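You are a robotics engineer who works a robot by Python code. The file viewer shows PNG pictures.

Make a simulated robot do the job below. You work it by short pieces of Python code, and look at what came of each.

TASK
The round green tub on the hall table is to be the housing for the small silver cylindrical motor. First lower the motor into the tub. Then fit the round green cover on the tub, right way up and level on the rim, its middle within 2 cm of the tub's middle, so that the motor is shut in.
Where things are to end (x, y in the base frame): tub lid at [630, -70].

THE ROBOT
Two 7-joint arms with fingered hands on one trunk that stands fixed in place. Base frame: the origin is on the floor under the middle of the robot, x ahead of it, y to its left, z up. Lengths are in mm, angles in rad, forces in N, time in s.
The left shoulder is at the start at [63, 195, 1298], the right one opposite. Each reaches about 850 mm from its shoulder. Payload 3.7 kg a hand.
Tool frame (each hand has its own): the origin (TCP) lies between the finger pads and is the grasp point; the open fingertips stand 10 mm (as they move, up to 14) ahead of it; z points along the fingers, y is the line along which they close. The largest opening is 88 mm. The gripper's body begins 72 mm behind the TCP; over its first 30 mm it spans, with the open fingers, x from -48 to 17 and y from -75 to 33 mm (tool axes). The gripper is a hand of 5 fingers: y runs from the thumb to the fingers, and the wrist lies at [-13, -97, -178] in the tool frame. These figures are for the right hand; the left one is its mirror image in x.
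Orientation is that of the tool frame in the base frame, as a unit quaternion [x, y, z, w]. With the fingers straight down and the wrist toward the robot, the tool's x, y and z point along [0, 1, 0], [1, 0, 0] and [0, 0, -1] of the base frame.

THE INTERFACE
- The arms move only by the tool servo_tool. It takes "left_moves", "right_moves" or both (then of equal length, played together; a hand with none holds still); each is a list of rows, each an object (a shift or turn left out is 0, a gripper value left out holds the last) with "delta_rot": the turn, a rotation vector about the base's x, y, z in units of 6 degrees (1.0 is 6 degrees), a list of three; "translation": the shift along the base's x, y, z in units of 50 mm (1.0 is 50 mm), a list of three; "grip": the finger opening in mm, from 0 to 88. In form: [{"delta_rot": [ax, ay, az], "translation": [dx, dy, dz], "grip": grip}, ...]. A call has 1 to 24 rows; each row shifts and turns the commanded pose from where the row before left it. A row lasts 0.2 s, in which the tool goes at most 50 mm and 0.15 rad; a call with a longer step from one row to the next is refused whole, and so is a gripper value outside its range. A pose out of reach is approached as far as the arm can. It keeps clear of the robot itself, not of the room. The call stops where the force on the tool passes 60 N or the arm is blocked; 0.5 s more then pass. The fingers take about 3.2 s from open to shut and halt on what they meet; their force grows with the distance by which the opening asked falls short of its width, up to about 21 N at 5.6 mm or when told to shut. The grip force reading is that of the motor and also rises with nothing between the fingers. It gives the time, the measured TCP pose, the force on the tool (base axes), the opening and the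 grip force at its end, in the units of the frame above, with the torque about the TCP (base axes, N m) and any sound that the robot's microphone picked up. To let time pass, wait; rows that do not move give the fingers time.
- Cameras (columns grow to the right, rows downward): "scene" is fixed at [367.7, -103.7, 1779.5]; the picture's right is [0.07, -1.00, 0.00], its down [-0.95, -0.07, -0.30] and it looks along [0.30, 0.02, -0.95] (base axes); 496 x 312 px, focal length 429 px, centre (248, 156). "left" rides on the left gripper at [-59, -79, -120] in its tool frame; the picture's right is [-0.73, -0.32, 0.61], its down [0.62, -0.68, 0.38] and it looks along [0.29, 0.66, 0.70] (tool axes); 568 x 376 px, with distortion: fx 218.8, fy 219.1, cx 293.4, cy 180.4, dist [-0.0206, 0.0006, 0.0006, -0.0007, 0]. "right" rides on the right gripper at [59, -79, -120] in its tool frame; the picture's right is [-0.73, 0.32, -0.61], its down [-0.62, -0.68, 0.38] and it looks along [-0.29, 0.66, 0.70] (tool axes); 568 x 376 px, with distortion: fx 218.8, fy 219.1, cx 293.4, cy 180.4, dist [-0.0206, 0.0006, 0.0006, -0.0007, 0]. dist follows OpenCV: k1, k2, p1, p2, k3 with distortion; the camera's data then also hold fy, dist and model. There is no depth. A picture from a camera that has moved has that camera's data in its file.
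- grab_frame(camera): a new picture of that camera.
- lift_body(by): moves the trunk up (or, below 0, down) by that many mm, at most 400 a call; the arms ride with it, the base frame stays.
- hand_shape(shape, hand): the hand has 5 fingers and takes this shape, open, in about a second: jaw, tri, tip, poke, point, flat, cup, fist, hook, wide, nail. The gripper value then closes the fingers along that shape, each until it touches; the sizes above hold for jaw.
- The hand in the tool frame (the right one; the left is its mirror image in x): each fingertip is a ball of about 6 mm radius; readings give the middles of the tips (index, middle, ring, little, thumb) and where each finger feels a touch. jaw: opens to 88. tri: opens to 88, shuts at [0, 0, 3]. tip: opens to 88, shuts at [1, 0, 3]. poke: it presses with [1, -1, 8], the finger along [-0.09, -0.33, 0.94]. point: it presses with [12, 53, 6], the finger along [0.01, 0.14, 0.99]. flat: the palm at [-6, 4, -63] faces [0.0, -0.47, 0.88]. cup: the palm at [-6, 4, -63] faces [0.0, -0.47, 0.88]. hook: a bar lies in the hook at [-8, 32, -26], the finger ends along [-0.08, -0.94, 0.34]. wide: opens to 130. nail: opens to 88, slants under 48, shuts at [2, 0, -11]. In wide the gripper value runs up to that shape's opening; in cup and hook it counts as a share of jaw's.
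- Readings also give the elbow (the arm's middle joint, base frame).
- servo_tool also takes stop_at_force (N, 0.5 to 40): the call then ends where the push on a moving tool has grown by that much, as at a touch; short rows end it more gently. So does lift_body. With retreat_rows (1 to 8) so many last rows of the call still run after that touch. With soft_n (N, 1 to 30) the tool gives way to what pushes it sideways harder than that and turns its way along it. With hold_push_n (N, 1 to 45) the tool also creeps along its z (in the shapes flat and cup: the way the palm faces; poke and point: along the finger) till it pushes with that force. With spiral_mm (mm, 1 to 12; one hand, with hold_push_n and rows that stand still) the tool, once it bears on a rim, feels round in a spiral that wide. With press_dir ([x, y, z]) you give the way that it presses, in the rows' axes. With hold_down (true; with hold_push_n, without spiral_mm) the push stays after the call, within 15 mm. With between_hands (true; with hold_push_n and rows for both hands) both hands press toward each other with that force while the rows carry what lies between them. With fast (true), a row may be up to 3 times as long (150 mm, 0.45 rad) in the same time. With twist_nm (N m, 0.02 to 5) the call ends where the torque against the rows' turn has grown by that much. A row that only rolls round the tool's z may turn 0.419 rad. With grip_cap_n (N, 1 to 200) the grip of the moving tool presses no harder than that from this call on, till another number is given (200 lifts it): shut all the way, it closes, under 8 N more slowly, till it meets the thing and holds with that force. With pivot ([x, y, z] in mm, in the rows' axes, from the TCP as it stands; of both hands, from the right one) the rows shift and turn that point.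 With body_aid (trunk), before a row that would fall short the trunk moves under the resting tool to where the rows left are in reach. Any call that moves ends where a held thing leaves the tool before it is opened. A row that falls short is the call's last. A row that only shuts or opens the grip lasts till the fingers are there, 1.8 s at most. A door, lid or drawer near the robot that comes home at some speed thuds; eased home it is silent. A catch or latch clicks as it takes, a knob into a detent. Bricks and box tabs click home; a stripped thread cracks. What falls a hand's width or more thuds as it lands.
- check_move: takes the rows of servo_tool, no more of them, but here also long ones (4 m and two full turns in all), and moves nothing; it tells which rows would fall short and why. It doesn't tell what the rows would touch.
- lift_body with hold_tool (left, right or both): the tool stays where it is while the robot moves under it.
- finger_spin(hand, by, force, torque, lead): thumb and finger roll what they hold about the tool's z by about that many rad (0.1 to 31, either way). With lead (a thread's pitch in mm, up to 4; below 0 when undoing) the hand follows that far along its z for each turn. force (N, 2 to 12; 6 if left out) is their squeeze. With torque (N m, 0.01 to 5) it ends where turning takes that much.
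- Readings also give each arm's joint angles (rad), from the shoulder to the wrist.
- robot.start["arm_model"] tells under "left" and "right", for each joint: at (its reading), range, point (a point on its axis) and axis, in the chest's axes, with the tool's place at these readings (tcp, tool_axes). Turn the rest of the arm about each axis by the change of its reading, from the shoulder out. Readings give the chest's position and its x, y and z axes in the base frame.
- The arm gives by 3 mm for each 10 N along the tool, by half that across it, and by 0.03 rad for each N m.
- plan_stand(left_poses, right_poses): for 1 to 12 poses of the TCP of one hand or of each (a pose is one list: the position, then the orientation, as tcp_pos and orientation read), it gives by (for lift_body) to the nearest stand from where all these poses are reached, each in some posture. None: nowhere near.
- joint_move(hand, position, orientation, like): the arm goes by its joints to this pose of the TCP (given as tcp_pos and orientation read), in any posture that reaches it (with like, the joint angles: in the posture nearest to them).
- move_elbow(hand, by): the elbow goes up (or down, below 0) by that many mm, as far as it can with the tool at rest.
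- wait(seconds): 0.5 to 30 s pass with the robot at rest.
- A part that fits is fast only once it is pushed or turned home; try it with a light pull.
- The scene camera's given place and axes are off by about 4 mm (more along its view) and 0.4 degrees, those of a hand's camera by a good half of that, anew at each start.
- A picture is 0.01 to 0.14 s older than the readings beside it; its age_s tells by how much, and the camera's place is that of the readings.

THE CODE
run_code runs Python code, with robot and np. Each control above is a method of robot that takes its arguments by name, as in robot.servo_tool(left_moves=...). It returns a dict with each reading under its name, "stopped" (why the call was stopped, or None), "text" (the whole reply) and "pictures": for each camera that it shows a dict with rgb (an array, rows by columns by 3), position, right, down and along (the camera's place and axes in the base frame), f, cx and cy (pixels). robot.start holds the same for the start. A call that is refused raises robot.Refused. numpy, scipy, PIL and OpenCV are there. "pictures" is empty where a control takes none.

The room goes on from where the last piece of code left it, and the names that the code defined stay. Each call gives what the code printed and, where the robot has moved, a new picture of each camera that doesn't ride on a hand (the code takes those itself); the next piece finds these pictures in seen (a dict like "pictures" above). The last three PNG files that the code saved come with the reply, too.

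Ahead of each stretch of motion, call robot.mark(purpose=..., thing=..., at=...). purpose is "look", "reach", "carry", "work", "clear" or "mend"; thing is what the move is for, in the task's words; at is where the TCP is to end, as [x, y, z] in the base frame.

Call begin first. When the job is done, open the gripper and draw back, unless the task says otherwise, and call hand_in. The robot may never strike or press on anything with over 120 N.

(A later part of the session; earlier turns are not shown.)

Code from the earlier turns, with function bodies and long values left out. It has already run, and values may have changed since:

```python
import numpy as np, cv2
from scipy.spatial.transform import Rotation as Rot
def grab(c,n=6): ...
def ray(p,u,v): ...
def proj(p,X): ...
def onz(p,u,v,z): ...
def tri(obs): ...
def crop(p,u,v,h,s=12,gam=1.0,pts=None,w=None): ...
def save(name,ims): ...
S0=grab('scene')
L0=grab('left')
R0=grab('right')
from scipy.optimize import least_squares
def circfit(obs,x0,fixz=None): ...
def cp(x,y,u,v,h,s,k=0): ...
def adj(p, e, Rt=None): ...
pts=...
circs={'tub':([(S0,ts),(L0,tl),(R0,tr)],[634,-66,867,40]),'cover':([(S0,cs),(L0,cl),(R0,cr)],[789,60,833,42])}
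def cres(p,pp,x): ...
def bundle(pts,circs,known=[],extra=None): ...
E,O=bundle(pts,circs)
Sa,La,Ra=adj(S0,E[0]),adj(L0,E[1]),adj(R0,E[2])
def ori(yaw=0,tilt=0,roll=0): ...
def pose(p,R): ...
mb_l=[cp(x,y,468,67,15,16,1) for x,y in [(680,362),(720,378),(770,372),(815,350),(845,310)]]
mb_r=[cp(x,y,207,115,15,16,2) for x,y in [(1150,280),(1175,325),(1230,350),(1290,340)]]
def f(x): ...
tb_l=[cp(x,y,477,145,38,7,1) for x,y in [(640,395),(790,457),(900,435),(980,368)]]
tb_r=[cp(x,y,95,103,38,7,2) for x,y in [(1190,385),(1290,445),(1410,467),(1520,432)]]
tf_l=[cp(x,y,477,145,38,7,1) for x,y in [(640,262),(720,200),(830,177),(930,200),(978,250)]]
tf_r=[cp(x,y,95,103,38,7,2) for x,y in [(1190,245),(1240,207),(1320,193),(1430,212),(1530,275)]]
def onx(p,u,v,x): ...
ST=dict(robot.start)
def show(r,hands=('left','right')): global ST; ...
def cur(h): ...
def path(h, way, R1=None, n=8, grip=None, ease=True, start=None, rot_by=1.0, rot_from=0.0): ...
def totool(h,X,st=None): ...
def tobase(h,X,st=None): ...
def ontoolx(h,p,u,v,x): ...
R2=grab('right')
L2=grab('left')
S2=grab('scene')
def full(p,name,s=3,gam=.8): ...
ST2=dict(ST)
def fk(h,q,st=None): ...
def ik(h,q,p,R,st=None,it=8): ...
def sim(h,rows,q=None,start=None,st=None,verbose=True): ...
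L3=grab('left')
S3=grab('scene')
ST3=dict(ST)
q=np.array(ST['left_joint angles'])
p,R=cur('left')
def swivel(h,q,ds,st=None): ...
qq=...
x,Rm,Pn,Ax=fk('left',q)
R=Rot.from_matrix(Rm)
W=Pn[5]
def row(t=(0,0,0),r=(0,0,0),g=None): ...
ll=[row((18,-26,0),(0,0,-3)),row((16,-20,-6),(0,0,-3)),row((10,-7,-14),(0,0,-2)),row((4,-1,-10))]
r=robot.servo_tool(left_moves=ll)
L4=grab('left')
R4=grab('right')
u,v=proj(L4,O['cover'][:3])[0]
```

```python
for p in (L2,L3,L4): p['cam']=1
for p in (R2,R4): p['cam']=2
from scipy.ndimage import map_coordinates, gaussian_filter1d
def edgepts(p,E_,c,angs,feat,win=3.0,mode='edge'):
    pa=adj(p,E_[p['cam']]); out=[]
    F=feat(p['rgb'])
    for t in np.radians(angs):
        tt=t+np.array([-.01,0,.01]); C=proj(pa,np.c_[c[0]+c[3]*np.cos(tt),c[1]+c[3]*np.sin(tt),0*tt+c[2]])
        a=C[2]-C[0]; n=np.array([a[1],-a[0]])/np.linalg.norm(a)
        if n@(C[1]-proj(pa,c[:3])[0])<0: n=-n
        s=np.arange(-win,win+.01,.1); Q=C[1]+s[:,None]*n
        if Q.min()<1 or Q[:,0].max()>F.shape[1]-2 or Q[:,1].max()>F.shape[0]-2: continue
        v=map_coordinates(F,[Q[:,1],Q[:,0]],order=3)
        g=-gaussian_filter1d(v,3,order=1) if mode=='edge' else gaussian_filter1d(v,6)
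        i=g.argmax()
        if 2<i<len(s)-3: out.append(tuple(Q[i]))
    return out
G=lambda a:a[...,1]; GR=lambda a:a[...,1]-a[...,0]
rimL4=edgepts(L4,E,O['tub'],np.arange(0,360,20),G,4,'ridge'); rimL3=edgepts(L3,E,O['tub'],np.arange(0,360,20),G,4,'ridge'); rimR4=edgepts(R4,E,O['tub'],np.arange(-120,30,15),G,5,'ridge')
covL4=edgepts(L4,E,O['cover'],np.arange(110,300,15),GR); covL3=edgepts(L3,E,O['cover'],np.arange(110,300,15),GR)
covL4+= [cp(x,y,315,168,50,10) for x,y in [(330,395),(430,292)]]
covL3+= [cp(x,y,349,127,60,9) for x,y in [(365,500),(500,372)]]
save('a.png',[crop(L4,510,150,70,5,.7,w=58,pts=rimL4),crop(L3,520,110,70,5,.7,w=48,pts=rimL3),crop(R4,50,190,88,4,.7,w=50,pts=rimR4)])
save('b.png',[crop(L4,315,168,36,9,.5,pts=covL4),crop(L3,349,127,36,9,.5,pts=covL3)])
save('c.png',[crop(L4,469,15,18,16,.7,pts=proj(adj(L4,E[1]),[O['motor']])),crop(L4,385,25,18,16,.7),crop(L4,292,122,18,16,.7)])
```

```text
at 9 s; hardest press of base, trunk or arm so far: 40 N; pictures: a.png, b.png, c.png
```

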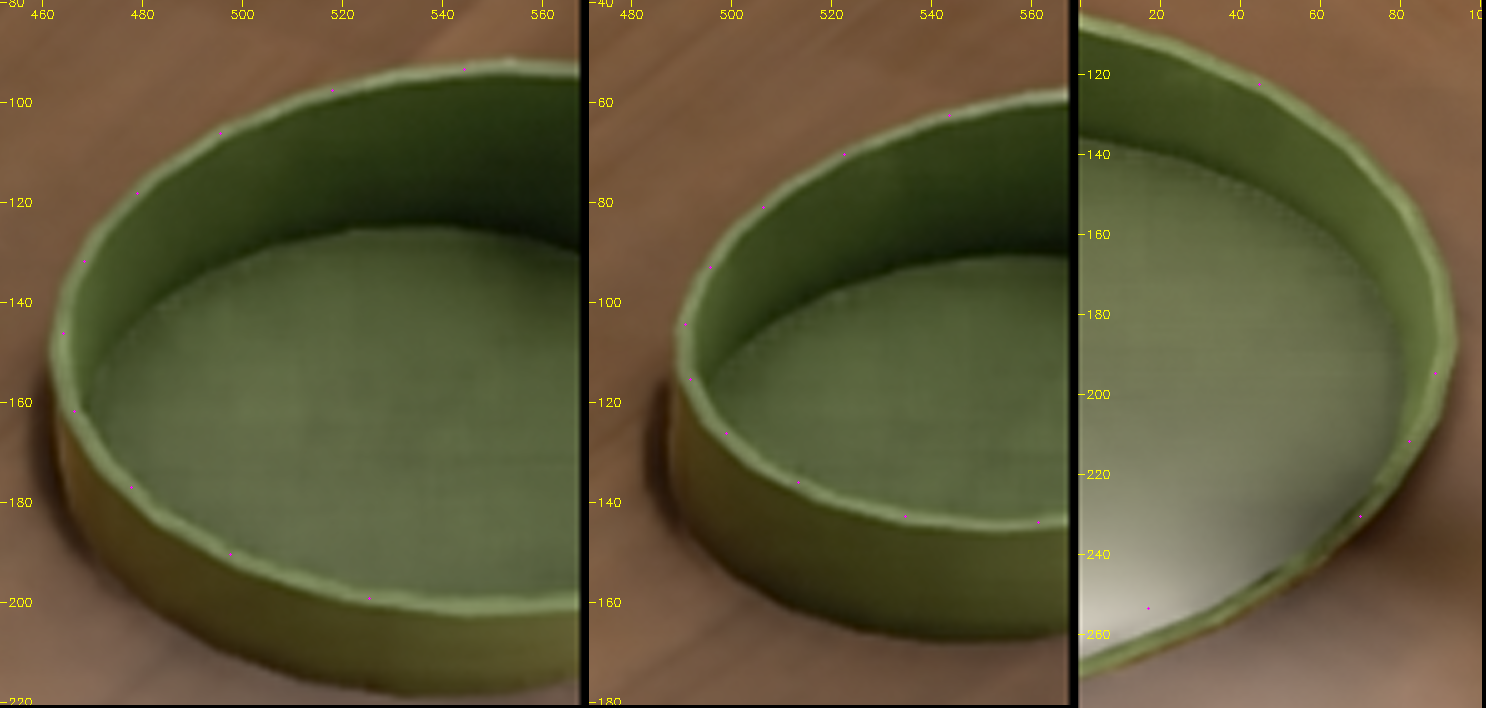

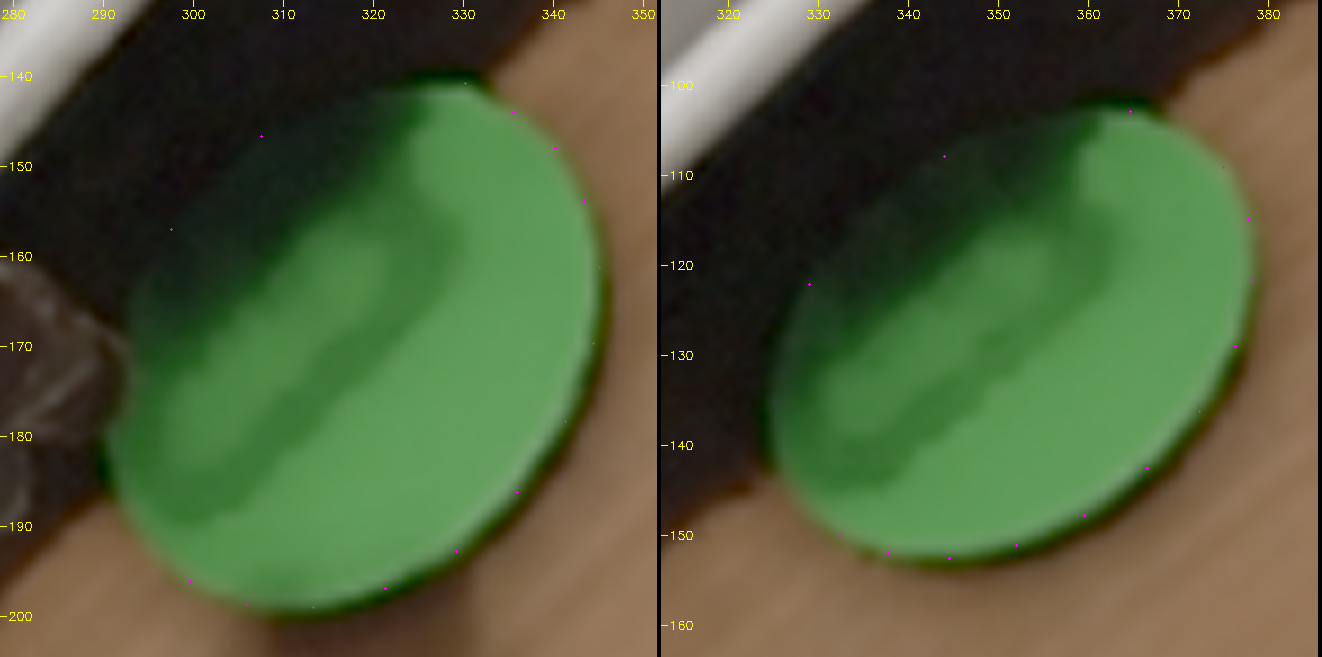

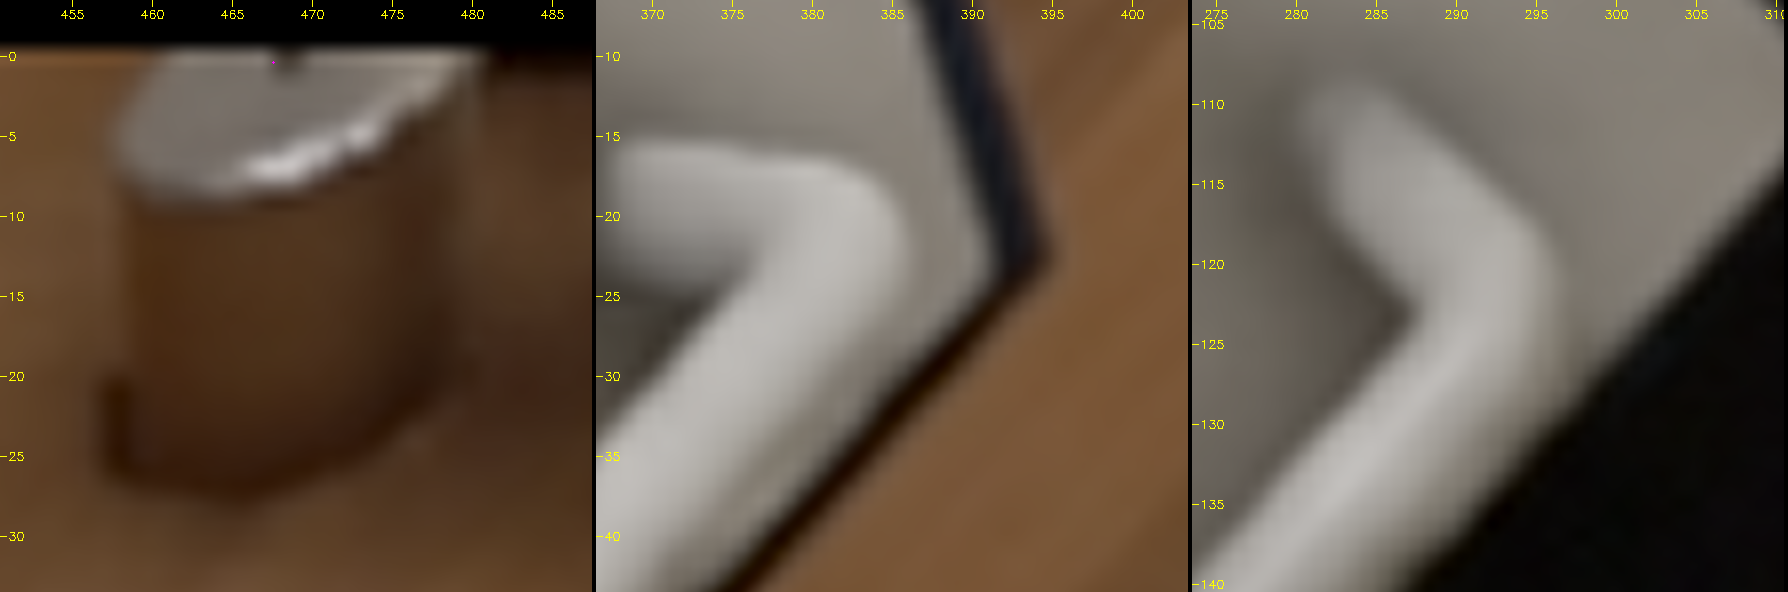

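```python
rimR4=[(2,107.5),(20,113),(45,123),(66,138),(82,158),(91,182),(88,207),(75,224),(55,244),(33,256),(5,267)]
pts['motor']+=[(R4,263.1,169.5),(L4,468.6,0.6)]
pts['cab']+=[(R2,244.5,85.8),(L4,395,22.7)]
pts['hR']+=[(L4,381.5,21.3)]
pts['mR']+=[(L4,292,122.3),(L3,340.3,74)]
pts['mL']+=[(L3,305.8,107.6)]
circs['tub'][0].extend([(L4,rimL4),(L3,rimL3),(R4,rimR4)])
circs['cover'][0].extend([(L4,covL4),(L3,covL3)])
tbL4=[(452-.5+x/5,80-.5+y/5) for x,y in [(130,580),(260,660),(430,693),(560,684)]]
tbL3=[(472-.5+(x-589)/5,40-.5+y/5) for x,y in [(720,575),(820,622),(960,642),(1050,636)]]
circs['tubbase']=([(L0,tb_l),(R0,tb_r),(L4,tbL4),(L3,tbL3)],[634,-67,826,39])
tfL4=[(452-.5+x/5,80-.5+y/5) for x,y in [(100,362),(200,275),(330,231),(430,225),(560,245)]]
tfR4=[(-.5+(x-1078)/4,102-.5+y/4) for x,y in [(1090,138),(1200,162),(1320,230),(1385,310),(1402,390)]]
circs['tubfloor']=([(L0,tf_l),(R0,tf_r),(L4,tfL4),(R4,tfR4)],[634,-67,830,37])
circs['mbase']=([(L0,mb_l),(R0,mb_r),(L4,[(459,26.3),(465,27.8),(472,25.8),(477,22.3)]),(R4,[(245.2,169),(244.2,173),(245.5,178),(248.5,181.5)])],[784,-190,827,10.5])
def extra(o):
    return list((o['tubbase'][:2]-o['tub'][:2])/.1)+list((o['tubfloor'][:2]-o['tub'][:2])/.1)+list((o['mbase'][:2]-o['motor'][:2])/.1)
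E,O=bundle(pts,circs,extra=extra)
Sa=adj(S0,E[0])
print('shaft top',onx(adj(R4,E[2]),267,167.7,O['motor'][0]))
La4=adj(L4,E[1])
for nm,u,v in [('ring',365,320),('blue key',352,290),('tip',300,322)]: print(nm,onz(La4,u,v,828).round())
La3=adj(L3,E[1])
for nm,u,v in [('ring',384,247),('blue key',373,226),('blue tip',349,207),('tip',326,249)]: print(nm,onz(La3,u,v,828).round())
```

```text
cam [[ 0.08 -0.02 10.2  -0.16 -0.04 -0.41]
 [-0.   -4.29  1.14 -0.43  0.37  0.06]
 [-0.2  -4.01  6.82  0.12 -0.08  0.02]] rms 0.89
motor [ 783.  -188.7  852.1] +- [1.2 1.  1.4]
d1 [ 732.7 -246.2  866.4] +- [1.3 1.1 1.7]
d4 [ 711.9 -245.9  867.7] +- [1.3 1.1 1.7]
d2 [ 733.7 -324.8  865.2] +- [2.6 1.3 3.8]
d3 [ 711.9 -324.5  868.2] +- [2.5 1.3 3.9]
sw [ 722.7 -379.9  869.8] +- [2.7 1.6 4.2]
antb [ 808.2 -234.3  866.1] +- [1.5 1.2 1.8]
antt [ 813.2 -218.8  997.8] +- [2.  1.2 2. ]
cab [ 791.9 -108.1  899.4] +- [1.3 1.  1.4]
hL [762.3 -26.9 933. ] +- [1.4 1.1 1.6]
hR [763.8 -77.4 932.8] +- [1.3 1.  1.4]
mL [761.   82.7 935.4] +- [1.9 1.1 1.9]
mR [761.6  32.9 934.5] +- [1.7 1.  1.6]
tub [634.6 -67.7 870.5  39.2] +- [1.1 0.9 1.3 0.1]
cover [786.6  56.2 837.4  41.7] +- [1.5 1.  1.6 0.2]
tubbase [634.6 -67.7 829.5  39.4] +- [1.1 0.9 1.8 0.4]
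tubfloor [634.7 -67.6 833.5  37.8] +- [1.1 0.9 1.5 0.3]
mbase [ 783.  -188.7  828.3    9.9] +- [1.2 1.  1.6 0.5]
shaft top [ 782.96692603 -188.49963605  858.53887754]
ring [625. 115. 828.]
blue key [651. 110. 828.]
tip [660. 179. 828.]
ring [625. 114. 828.]
blue key [651. 111. 828.]
blue tip [689. 123. 828.]
tip [660. 178. 828.]
at 9 s; hardest press of base, trunk or arm so far: 40 N; pictures: none, as the robot has not moved
```

```python
ST1=dict(robot.start)
outl=[]
for u,v,dz in [(436,185.5,75),(452,189.5,78),(462,195.5,80),(468,199,82),(472,214,100)]:
    X=totool('right',onz(Sa,u,v,1133+dz),ST1); outl.append(X); print(X.round())
outl+= [np.array(a,float) for a in [(-8,34,-28),(-16,28,-28),(-25,28,-35),(-33,22,-35),(-38,20,-45),(-45,12,-48)]]
def segd(X,a,b):
    t=np.clip((X-a)@(b-a)/((b-a)@(b-a)),0,1); return np.linalg.norm(X-a-t*(b-a))
for p in [(770,-187,910),(781,-186,890),(783.5,-186,875),(783.5,-189,846)]:
    print(p,[round(segd(ori(0,0,12).apply(X)+p,O['antb'],O['antt'])-6) for X in outl])
ft=np.array(ST['right_fingertips'])
print(proj(R4,tobase('right',ft)).round(1),proj(adj(R4,E[2]),tobase('right',ft)).round(1))
fl=np.array(ST['left_fingertips'])
save('a.png',[crop(R4,290,230,55,8,.55,w=40,pts=proj(R4,tobase('right',ft))),crop(L3,305,240,80,5,.55,w=55,pts=proj(L3,tobase('left',fl,ST3)))])
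```

```text
[ -4.  33. -75.]
[-24.  29. -78.]
[-35.  21. -80.]
[-42.  16. -82.]
[ -37.   -7. -100.]
(770, -187, 910) [40, 23, 20, 22, 50, 31, 25, 18, 17, 17, 24]
(781, -186, 890) [42, 23, 14, 13, 37, 34, 26, 18, 11, 9, 13]
(783.5, -186, 875) [44, 25, 14, 12, 35, 36, 28, 19, 12, 9, 11]
(783.5, -189, 846) [45, 25, 14, 11, 35, 37, 28, 20, 12, 9, 10]
[[297.5 194.4]
 [335.8 214. ]
 [361.1 228.6]
 [379.9 236.7]
 [274.  253. ]] [[298.3 200.6]
 [338.8 223.6]
 [365.7 239.2]
 [385.7 247.9]
 [273.6 263.8]]
at 9 s; hardest press of base, trunk or arm so far: 40 N; pictures: a.png
```

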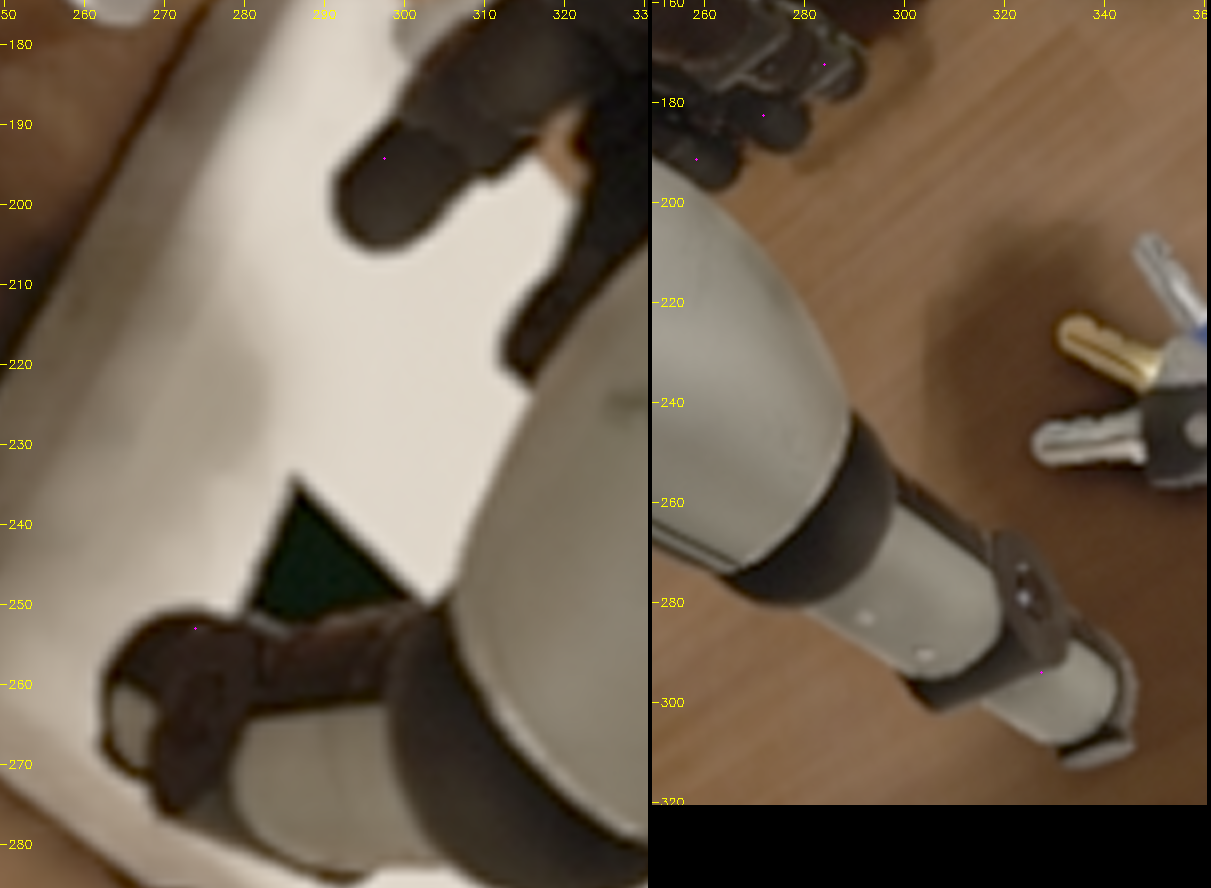

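```python
known=[(R4,297.7,199.3,tobase('right',ft[0]),0.8),(R4,272.5,261.5,tobase('right',ft[4]),1.5),
       (L3,286,174.5,tobase('left',fl[0],ST3),1.0),(L3,275,184.5,tobase('left',fl[1],ST3),1.0),(L3,335,299,tobase('left',fl[4],ST3),3)]
E,O=bundle(pts,circs,known=known,extra=extra); Sa=adj(S0,E[0])
M=O['motor']
RG=ori(0,0,12)
robot.mark(purpose='reach',thing='small silver cylindrical motor',at=[float(M[0]),float(M[1]),847])
rr=path('right',[[M[0]-10,M[1]+5,915],[M[0],M[1]+3,872]],RG,n=7)
print(robot.check_move(right_moves=rr)['text'])
r=robot.servo_tool(right_moves=rr); show(r)
R5=grab('right'); R5['cam']=2; ST5=dict(ST)
full(R5,'a.png')
save('b.png',[crop(R5,275,230,45,10,.55,pts=proj(adj(R5,E[2]),np.vstack([tobase('right',ft[[0,4]]),M])))])
```

```text
cam [[-0.31  0.21  6.73 -0.18 -0.1  -0.41]
 [-1.95 -3.5  -1.66 -0.43  0.33  0.08]
 [ 0.74 -4.33  3.86  0.13 -0.15  0.06]] rms 0.92
motor [ 781.7 -187.6  854.5] +- [0.9 0.6 1. ]
d1 [ 731.5 -245.2  868.6] +- [1.  0.8 1.4]
d4 [ 710.6 -244.9  869.9] +- [1.  0.8 1.4]
d2 [ 732.7 -323.8  867.1] +- [2.4 1.  3.7]
d3 [ 710.8 -323.6  870.1] +- [2.4 1.  3.8]
sw [ 721.7 -379.1  871.5] +- [2.6 1.4 4.1]
antb [ 807.1 -233.3  868.3] +- [1.3 0.8 1.5]
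antt [ 812.2 -217.8 1000.1] +- [1.8 0.8 1.8]
cab [ 790.8 -107.   901.8] +- [1.  0.5 1. ]
hL [761.1 -25.7 935.5] +- [1.1 0.6 1.3]
hR [762.7 -76.2 935.4] +- [0.9 0.6 0.9]
mL [759.7  84.  938.1] +- [1.7 0.6 1.6]
mR [760.   34.2 937.5] +- [1.4 0.5 1.3]
tub [633.2 -66.5 873.   39.3] +- [0.6 0.5 0.9 0.1]
cover [785.3  57.6 840.1  41.7] +- [1.1 0.5 1.2 0.2]
tubbase [633.2 -66.4 832.2  39.6] +- [0.6 0.5 1.4 0.4]
tubfloor [633.3 -66.4 836.   37.8] +- [0.6 0.5 1.1 0.3]
mbase [ 781.7 -187.5  830.9   10. ] +- [0.9 0.6 1.3 0.5]
every row is in reach
right fingertips at the last pose, as now bent (base frame): [[808.0, -185.0, 869.0], [779.0, -183.0, 911.0], [776.0, -195.0, 921.0], [775.0, -204.0, 929.0], [756.0, -185.0, 870.0]]
time: 10.7
left_tcp_pos: [677.8, 80.3, 933.4]
left_orientation: [0.755, 0.656, -0.008, -0.004]
left_wrist_force: [0.4, -1.4, 0.3]
left_wrist_torque: [0.01, 0.01, 0.04]
left_finger_gap: 87.6
left_gripper_force: 0.1
left_shape: jaw
left_fingertips: [[-5.5, 48.7, 2.6], [9.4, 49.9, 3.2], [23.2, 49.5, 0.1], [36.1, 47.3, -16.3], [-0.4, -49.5, 0.5]]
left_joint angles: [1.389, 0.473, -0.759, 1.946, 0.613, -1.731, 0.761]
left_elbow: [439.2, 326.7, 952.7]
right_tcp_pos: [781.1, -184.4, 871.0]
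right_orientation: [0.704, 0.702, -0.075, 0.075]
right_wrist_force: [-0.5, -0.2, -0.1]
right_wrist_torque: [0.01, 0.01, -0.01]
right_finger_gap: 39.6
right_gripper_force: 0.1
right_shape: tip
right_fingertips: [[0.1, 26.2, 3.2], [-7.2, -3.3, -39.0], [-21.5, -6.0, -46.4], [-30.8, -6.9, -52.3], [-0.4, -25.6, 2.1]]
right_joint angles: [1.25, 0.258, -0.426, 1.511, 0.124, -1.583, 0.272]
right_elbow: [432.6, -270.1, 907.4]
right joints allow a turn about the tool's z of: [1.92, -1.745]
trunk travel left (down, up): [-147.0, 268.0]
chest position: [167.2, 0.2, 1131.8]
chest axes: [[0.8887, 0.0, -0.4584], [0.0, 1.0, 0.0], [0.4584, 0.0, 0.8887]]
hardest press of base, trunk or arm so far: 40 N
stops so far: 2
at 11 s; hardest press of base, trunk or arm so far: 40 N; pictures: scene, a.png, b.png
```

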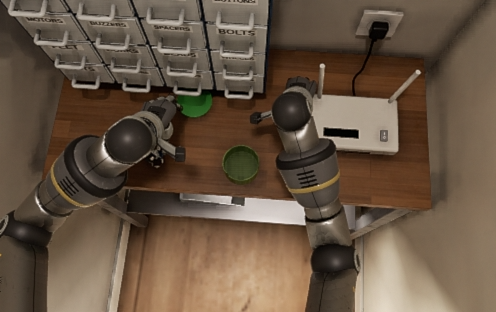

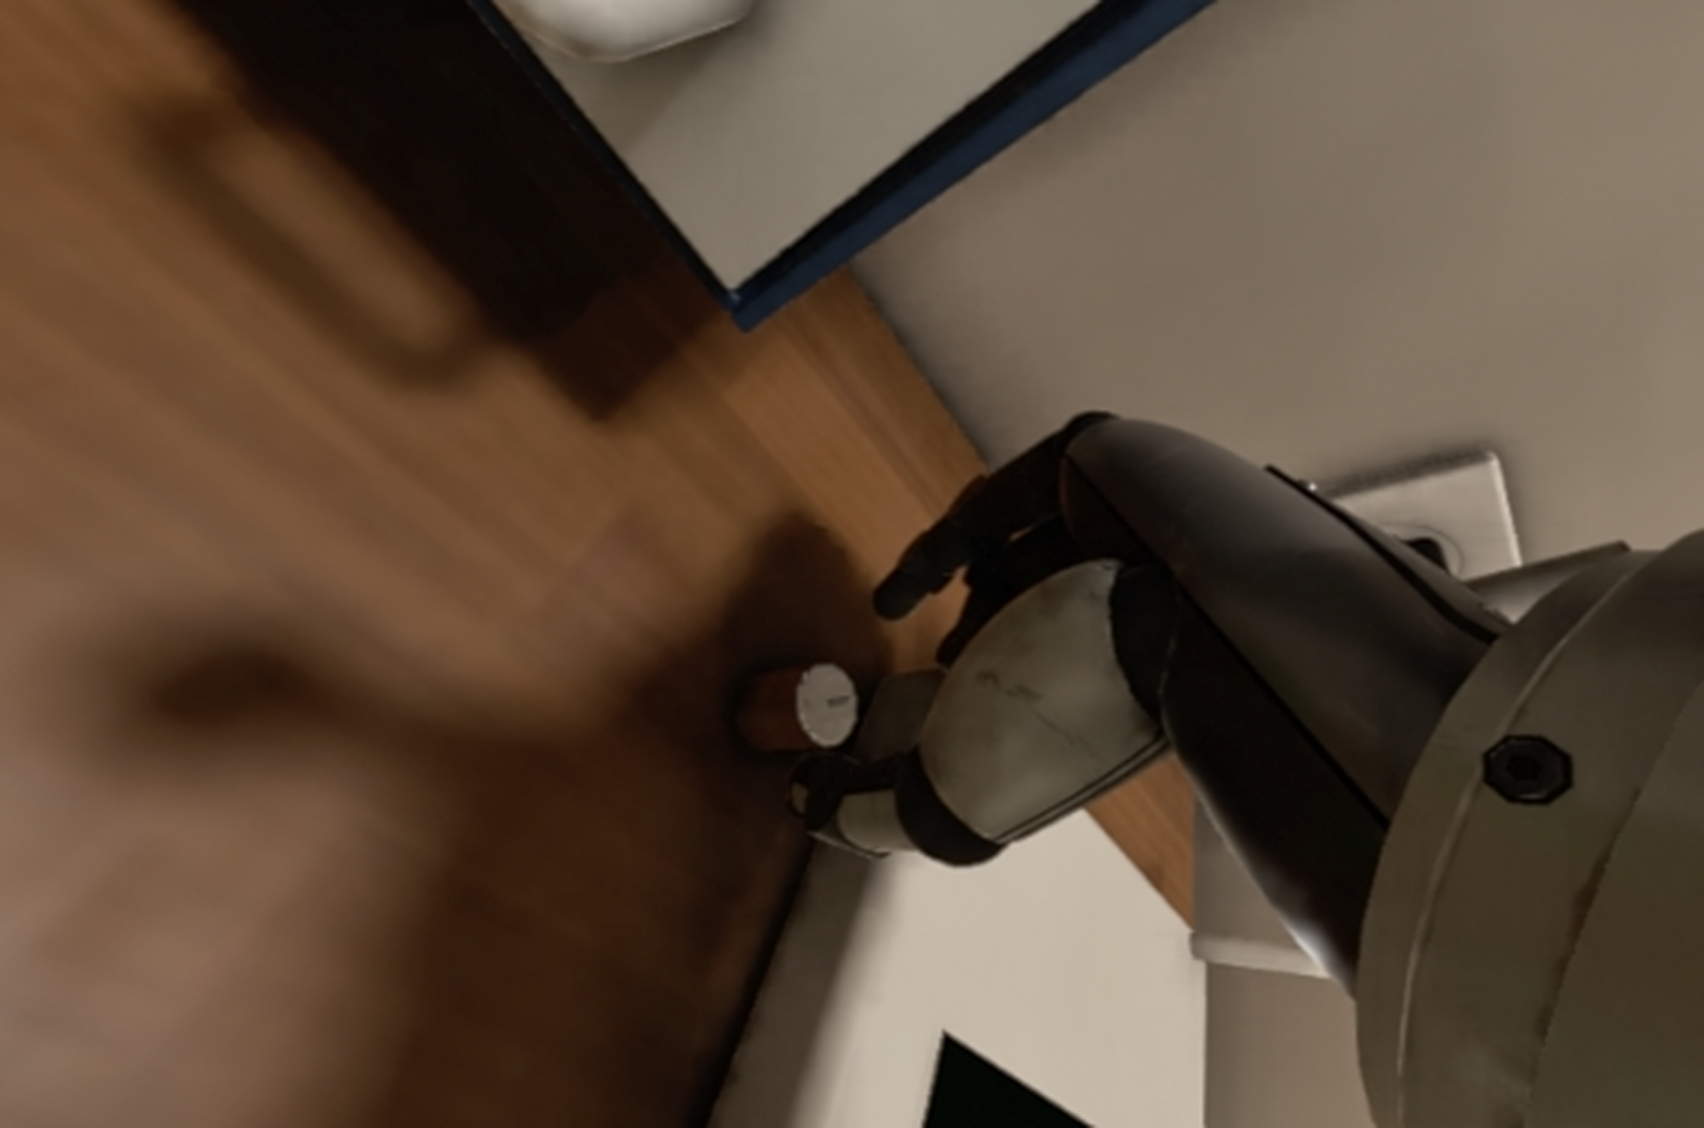

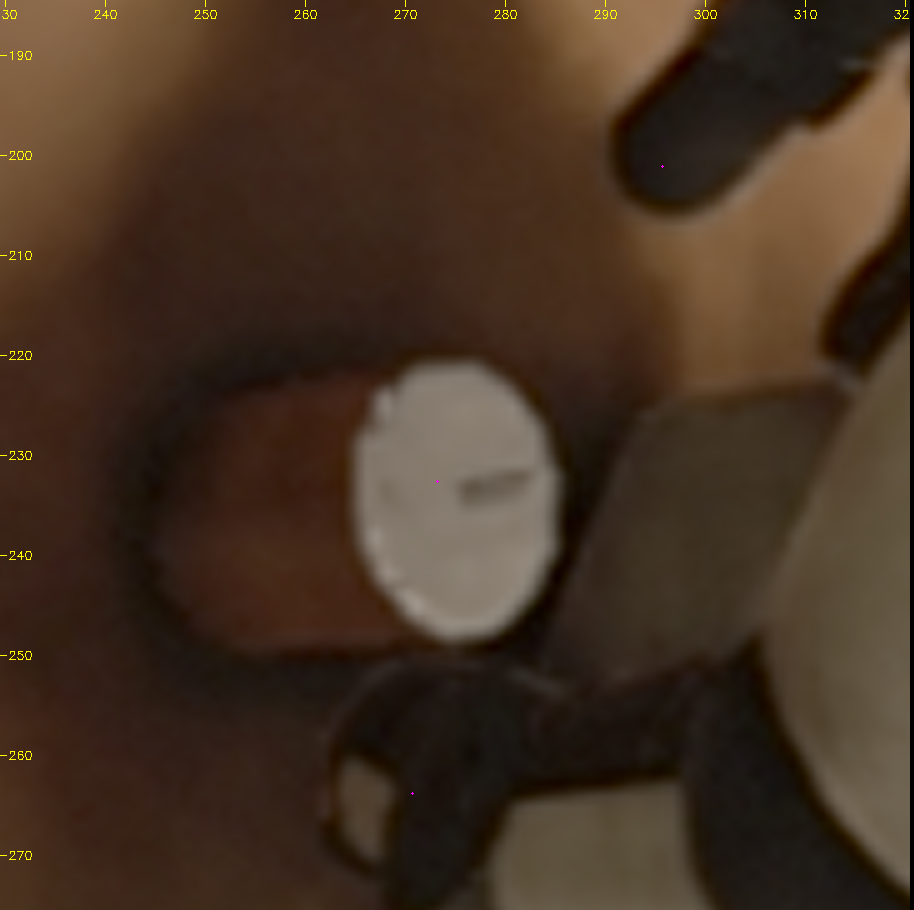

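```python
pts['motor']+=[(R5,275.6,234.0)]
pts['cab']+=[(R5,248.5,110.7)]
pts['d1']+=[(R5,314.3,343.3),(R4,286.3,234.3)]
E,O=bundle(pts,circs,known=known,extra=extra); Sa=adj(S0,E[0])
M=O['motor']; Ra5=adj(R5,E[2])
print(proj(Ra5,np.vstack([tobase('right',ft[[0,4]]),M])))
top=[(264.8,233),(275,220.4),(285.7,235),(276,248.8),(268,224),(283,225.5),(283.3,244.5),(268,243.5)]
bot=[(245,237),(247,246),(253,249.8),(247.5,229),(254,223.3)]
s=least_squares(lambda x:cres(Ra5,top,[x[0],x[1],M[2],x[2]])+cres(Ra5,bot,[x[0],x[1],x[3],x[2]]),[782,-188,10,830]);print(s.x.round(1),s.fun.round(1))
print('shaft',onx(Ra5,283,232.3,s.x[0]))
```

```text
cam [[-0.32  0.25  7.14 -0.17 -0.08 -0.24]
 [-1.71 -3.8  -2.16 -0.31  0.25  0.24]
 [-0.11 -4.39  3.62  0.08 -0.05  0.14]] rms 1.09
motor [ 780.7 -187.7  855.7] +- [0.7 0.6 0.9]
d1 [ 731.5 -245.6  868.1] +- [0.6 0.7 0.8]
d4 [ 710.1 -245.1  870.3] +- [0.9 0.8 1.3]
d2 [ 731.5 -323.8  868.5] +- [2.4 1.  3.6]
d3 [ 709.7 -323.6  871.4] +- [2.3 1.  3.7]
sw [ 720.2 -378.9  873.1] +- [2.6 1.4 4. ]
antb [ 806.4 -233.7  868.9] +- [1.2 0.8 1.5]
antt [ 811.3 -218.3 1000.8] +- [1.8 0.8 1.7]
cab [ 790.9 -108.5  901.9] +- [0.9 0.5 0.9]
hL [761.1 -26.3 936. ] +- [1.1 0.6 1.2]
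hR [762.4 -76.8 935.9] +- [0.9 0.5 0.9]
mL [760.1  83.3 938.5] +- [1.7 0.6 1.5]
mR [760.2  33.5 938. ] +- [1.4 0.5 1.2]
tub [633.1 -66.3 873.6  39. ] +- [0.6 0.4 0.9 0.1]
cover [785.8  57.  840.4  41.8] +- [1.  0.5 1.2 0.2]
tubbase [633.  -66.3 832.5  39.4] +- [0.6 0.5 1.4 0.4]
tubfloor [633.2 -66.3 837.   37.6] +- [0.6 0.5 1.  0.3]
mbase [ 780.8 -187.7  831.9   10.2] +- [0.7 0.6 1.1 0.5]
[[296.46465941 201.04786037]
 [271.90256648 263.64413241]
 [274.78962856 233.53618507]]
[ 780.9 -188.8   10.4  832.4] [-0.4  0.4 -0.1  0.2  0.1 -0.  -0.1  0.2  0.  -0.6  0.3  0.4 -0.5]
shaft [ 780.923578   -187.81931762  863.90430875]
at 11 s; hardest press of base, trunk or arm so far: 40 N; pictures: none, as the robot has not moved
```

```python
def brief(r,h):
    ST.update({k:v for k,v in r.items() if k!='pictures'})
    o='left' if h=='right' else 'right'
    print('\n'.join(l for l in r['text'].split('\n') if not l.startswith(o+'_') and not l.startswith('chest axes') and not l.startswith('trunk')))
    print('other elbow',r.get(o+'_elbow'));print()
rr=path('right',[[780.8,-187.8,850]],RG,n=4,grip=30)
r=robot.servo_tool(right_moves=rr,stop_at_force=5); brief(r,'right')
if not r['stopped']:
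    r=robot.servo_tool(right_moves=[row(g=0)],grip_cap_n=8); brief(r,'right')
R6=grab('right'); R6['cam']=2; ST6=dict(ST); L6=grab('left'); L6['cam']=1
save('b.png',[crop(R6,285,230,45,10,.55),crop(L6,469,30,30,10,.6,w=45)])
```

```text
time: 12.1
right_tcp_pos: [781.2, -187.9, 850.8]
right_orientation: [0.702, 0.705, -0.072, 0.074]
right_wrist_force: [-0.1, 0.4, -0.8]
right_wrist_torque: [0.01, 0.0, 0.01]
right_finger_gap: 30.1
right_gripper_force: 0.1
right_shape: tip
right_fingertips: [[-0.4, 20.9, 3.1], [-6.6, -2.9, -39.8], [-21.5, -6.0, -46.4], [-30.8, -6.9, -52.3], [-0.3, -22.4, 2.2]]
right_joint angles: [1.213, 0.267, -0.422, 1.504, 0.126, -1.532, 0.271]
right_elbow: [424.7, -269.2, 900.7]
right joints allow a turn about the tool's z of: [1.92, -1.745]
chest position: [167.1, 0.2, 1131.8]
hardest press of base, trunk or arm so far: 40 N
stops so far: 2
other elbow [439.2, 326.7, 952.7]

time: 13.6
right_tcp_pos: [781.1, -188.0, 851.0]
right_orientation: [0.703, 0.704, -0.072, 0.074]
right_wrist_force: [-0.7, -0.4, 0.0]
right_mean force: [-0.03, -0.1, 0.15]
right_wrist_torque: [0.03, -0.04, 0.01]
right_finger_gap: 14.3
right_gripper_force: 8.2
right_shape: tip
right_fingertips: [[1.0, 13.7, 3.6], [-7.0, -3.1, -44.5], [-20.2, -6.5, -49.8], [-30.0, -5.9, -54.7], [0.0, -14.0, 1.6]]
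right_touch: [[0.5, 10.2, 4.1], -, -, -, [1.0, -9.9, 2.2]]
right_joint angles: [1.213, 0.267, -0.422, 1.504, 0.126, -1.534, 0.271]
right_elbow: [424.7, -269.2, 900.7]
right joints allow a turn about the tool's z of: [1.92, -1.745]
chest position: [167.0, 0.2, 1131.8]
hardest press of base, trunk or arm so far: 40 N
stops so far: 2
other elbow [439.2, 326.7, 952.7]
at 14 s; hardest press of base, trunk or arm so far: 40 N; pictures: scene, b.png
```

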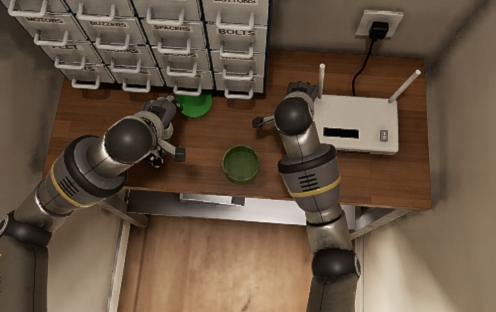

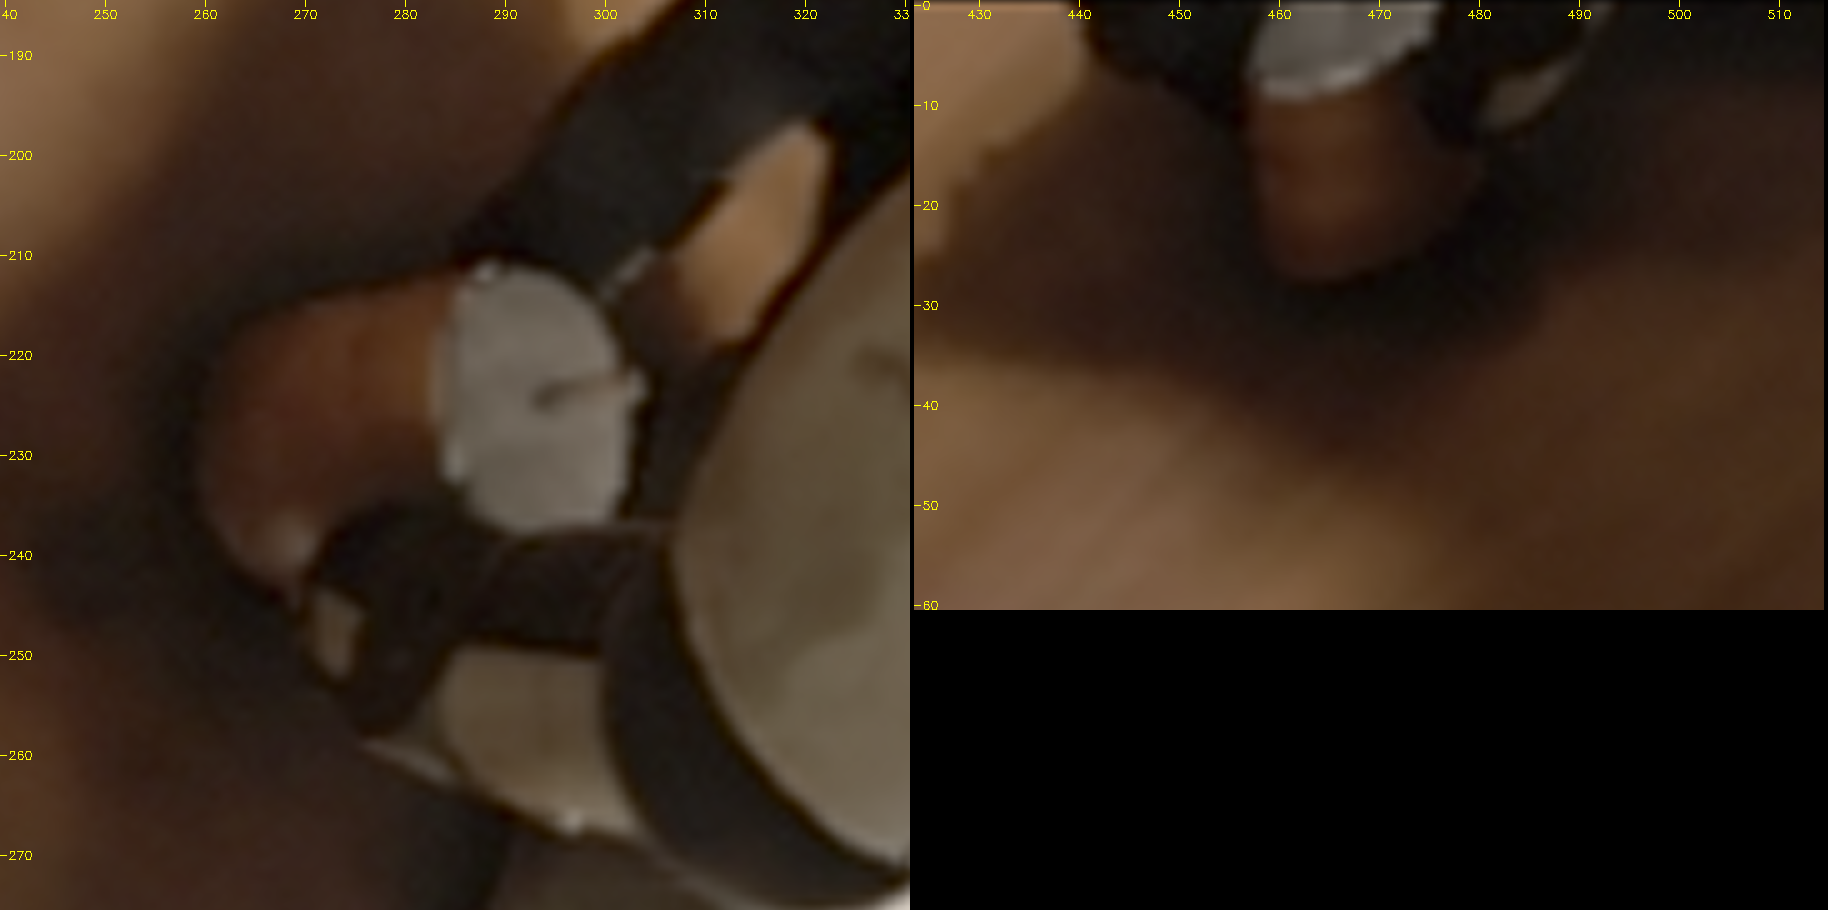

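```python
T=O['tub']
RT=ori(20,0,12)
robot.mark(purpose='carry',thing='small silver cylindrical motor',at=[633,-66,855])
rr=path('right',[[778,-184,915],[700,-150,925],[633,-66.5,945],[633,-66.5,895]],RT,n=11,rot_from=0.25,rot_by=0.9)
sim('right',rr)
print(np.round(cur('right')[0]+50*np.cumsum([a['translation'] for a in rr],axis=0)))
c=robot.check_move(right_moves=rr)['text'];print(c)
if c.startswith('every row'):
    r=robot.servo_tool(right_moves=rr); brief(r,'right')
R7=grab('right'); R7['cam']=2; ST7=dict(ST); L7=grab('left'); L7['cam']=1
full(R7,'a.png',3,.7);save('b.png',[crop(L7,490,110,110,5,.6,w=77)])
```

```text
right tcp [633. -67. 895.] elbow [ 388. -252.  864.] wrist [ 534.  -76. 1072.] q [ 1.06  0.22 -0.57  2.1   0.19 -1.87  0.25] table gap 134 max|y| 271
[[ 780. -187.  862.]
 [ 773. -183.  878.]
 [ 760. -175.  894.]
 [ 741. -163.  907.]
 [ 720. -147.  916.]
 [ 698. -130.  922.]
 [ 676. -111.  925.]
 [ 658.  -93.  924.]
 [ 643.  -78.  918.]
 [ 635.  -68.  906.]
 [ 633.  -66.  895.]]
every row is in reach
right fingertips at the last pose, as now bent (base frame): [[646.0, -63.0, 891.0], [629.0, -65.0, 939.0], [631.0, -78.0, 948.0], [634.0, -85.0, 955.0], [620.0, -72.0, 893.0]]
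time: 16.2
right_tcp_pos: [633.0, -66.9, 895.1]
right_orientation: [0.569, 0.815, -0.061, 0.085]
right_wrist_force: [-0.3, -0.1, -0.9]
right_wrist_torque: [-0.04, 0.01, -0.01]
right_finger_gap: 16.0
right_gripper_force: 8.0
right_shape: tip
right_fingertips: [[0.0, 12.6, 2.7], [-6.9, -1.9, -49.1], [-20.9, -5.3, -55.3], [-30.6, -5.4, -59.2], [-0.7, -14.8, 2.6]]
right_touch: [[-0.2, 9.3, 3.2], -, -, -, [1.3, -10.6, 2.5]]
right_joint angles: [1.07, 0.227, -0.574, 2.096, 0.195, -1.874, 0.257]
right_elbow: [387.2, -252.7, 864.2]
right joints allow a turn about the tool's z of: [0.873, -3.491]
chest position: [167.0, 0.1, 1132.0]
hardest press of base, trunk or arm so far: 40 N
stops so far: 2
other elbow [439.2, 326.7, 952.7]
at 16 s; hardest press of base, trunk or arm so far: 40 N; pictures: scene, a.png, b.png
```

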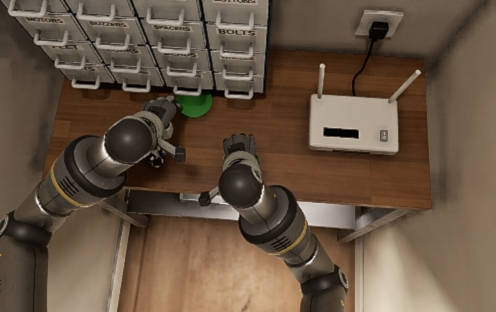

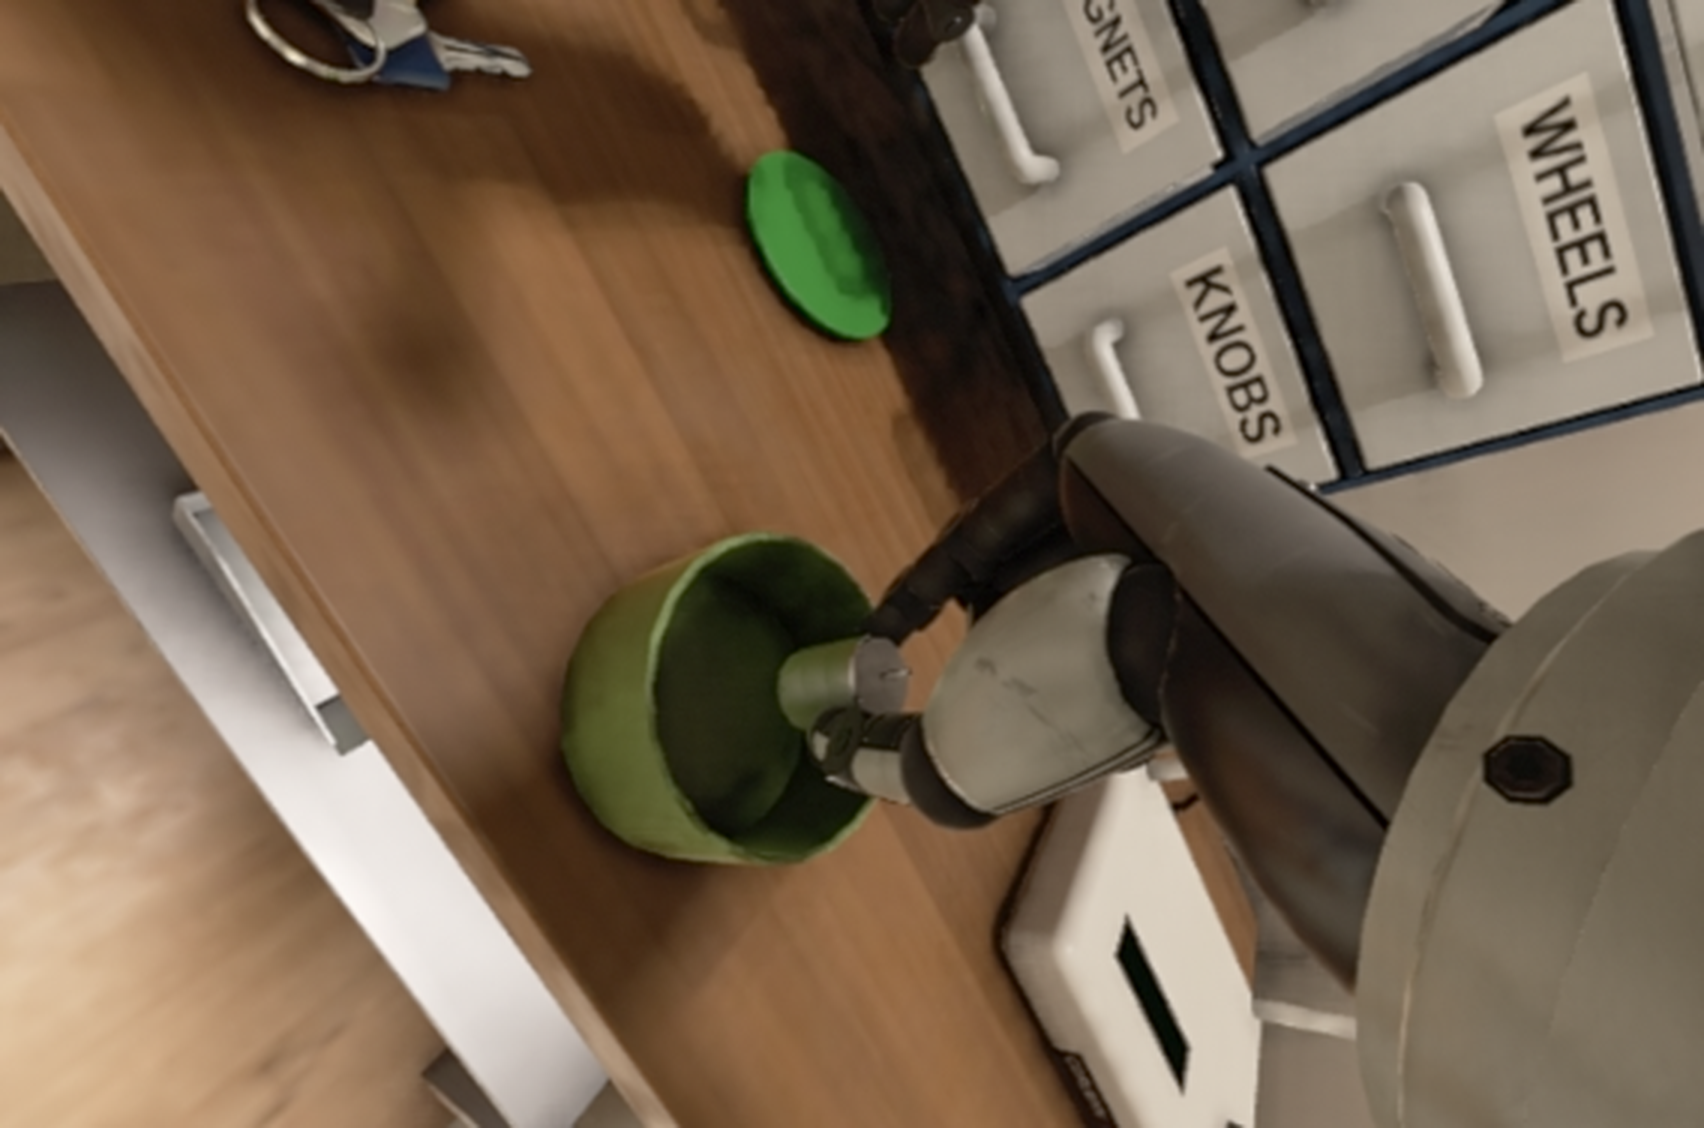

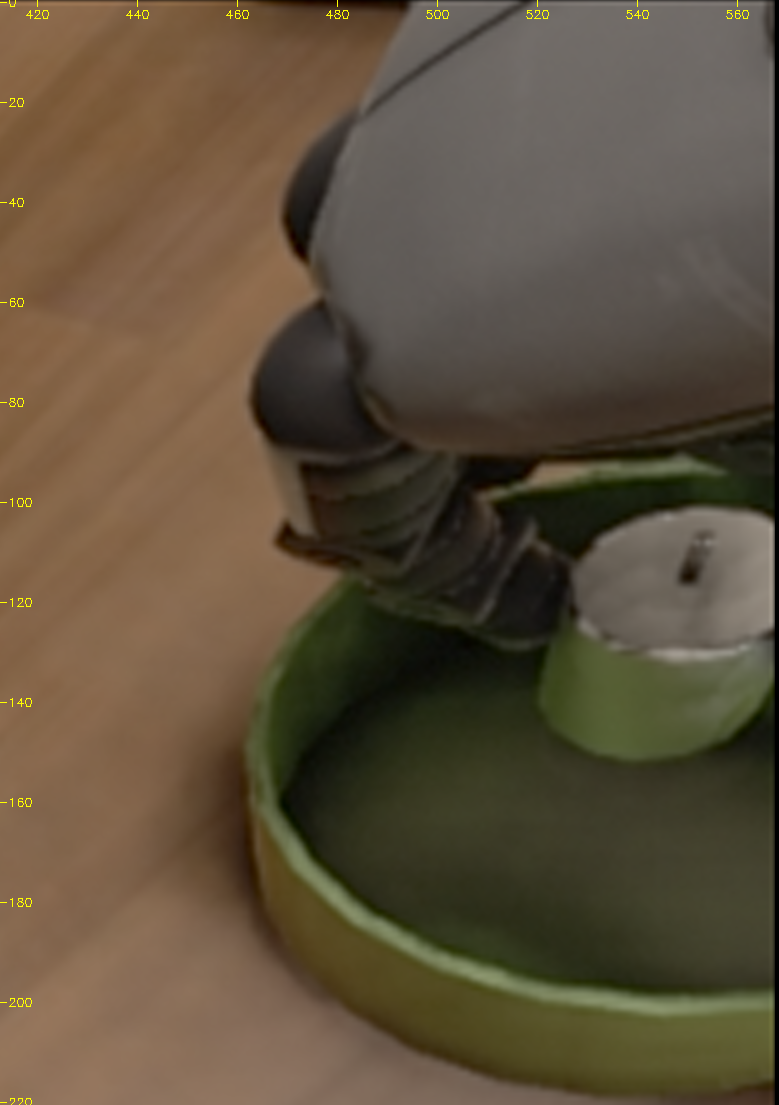

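```python
Ra7=adj(R7,E[2]); La7=adj(L7,E[1])
print('motor top now',tri([(Ra7,293.5,224.5),(La7,550.3,115.5)]))
p,_=cur('right')
rr=path('right',[[633.3,-66.5,862]],RT,n=4)
r=robot.servo_tool(right_moves=rr+[row((0,0,-2))]*7,stop_at_force=2.5); brief(r,'right')
R8=grab('right'); R8['cam']=2; ST8=dict(ST); L8=grab('left'); L8['cam']=1
save('a.png',[crop(R8,280,225,70,6,.6),crop(L8,500,130,90,5,.6,w=67)])
u,v=proj(adj(R8,E[2]),O['cover'][:3])[0]
save('b.png',[crop(R7,272,82,38,10,.55),crop(R8,u,v,38,10,.55)]);print(u,v)
```

```text
motor top now (array([632.7, -64. , 904.7]), [1.5, 1.5])
time: 19.1
right_tcp_pos: [633.4, -65.3, 854.9]
right_orientation: [0.569, 0.815, -0.061, 0.085]
right_wrist_force: [-0.3, -0.2, 1.4]
right_wrist_torque: [-0.03, -0.01, -0.02]
right_finger_gap: 16.1
right_gripper_force: 8.2
right_shape: tip
right_fingertips: [[0.0, 12.6, 2.7], [-6.9, -1.9, -49.1], [-20.9, -5.3, -55.3], [-30.6, -5.4, -59.2], [-0.7, -14.8, 2.6]]
right_touch: [[-0.2, 9.2, 3.3], -, -, -, [0.5, -10.2, 2.9]]
right_joint angles: [0.986, 0.25, -0.602, 2.065, 0.154, -1.761, 0.265]
right_elbow: [365.7, -260.1, 851.5]
right joints allow a turn about the tool's z of: [1.571, -3.142]
chest position: [166.8, 0.2, 1132.0]
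hardest press of base, trunk or arm so far: 40 N
stops so far: 2
stopped in row 10 (right hand): the force on the tool changed by as much as was asked; the commanded pose now lies on the row's line, as far along as the tool got
other elbow [439.2, 326.7, 952.7]

301.5039279720756 65.72105441899829
at 19 s; hardest press of base, trunk or arm so far: 40 N; pictures: scene, a.png, b.png
```

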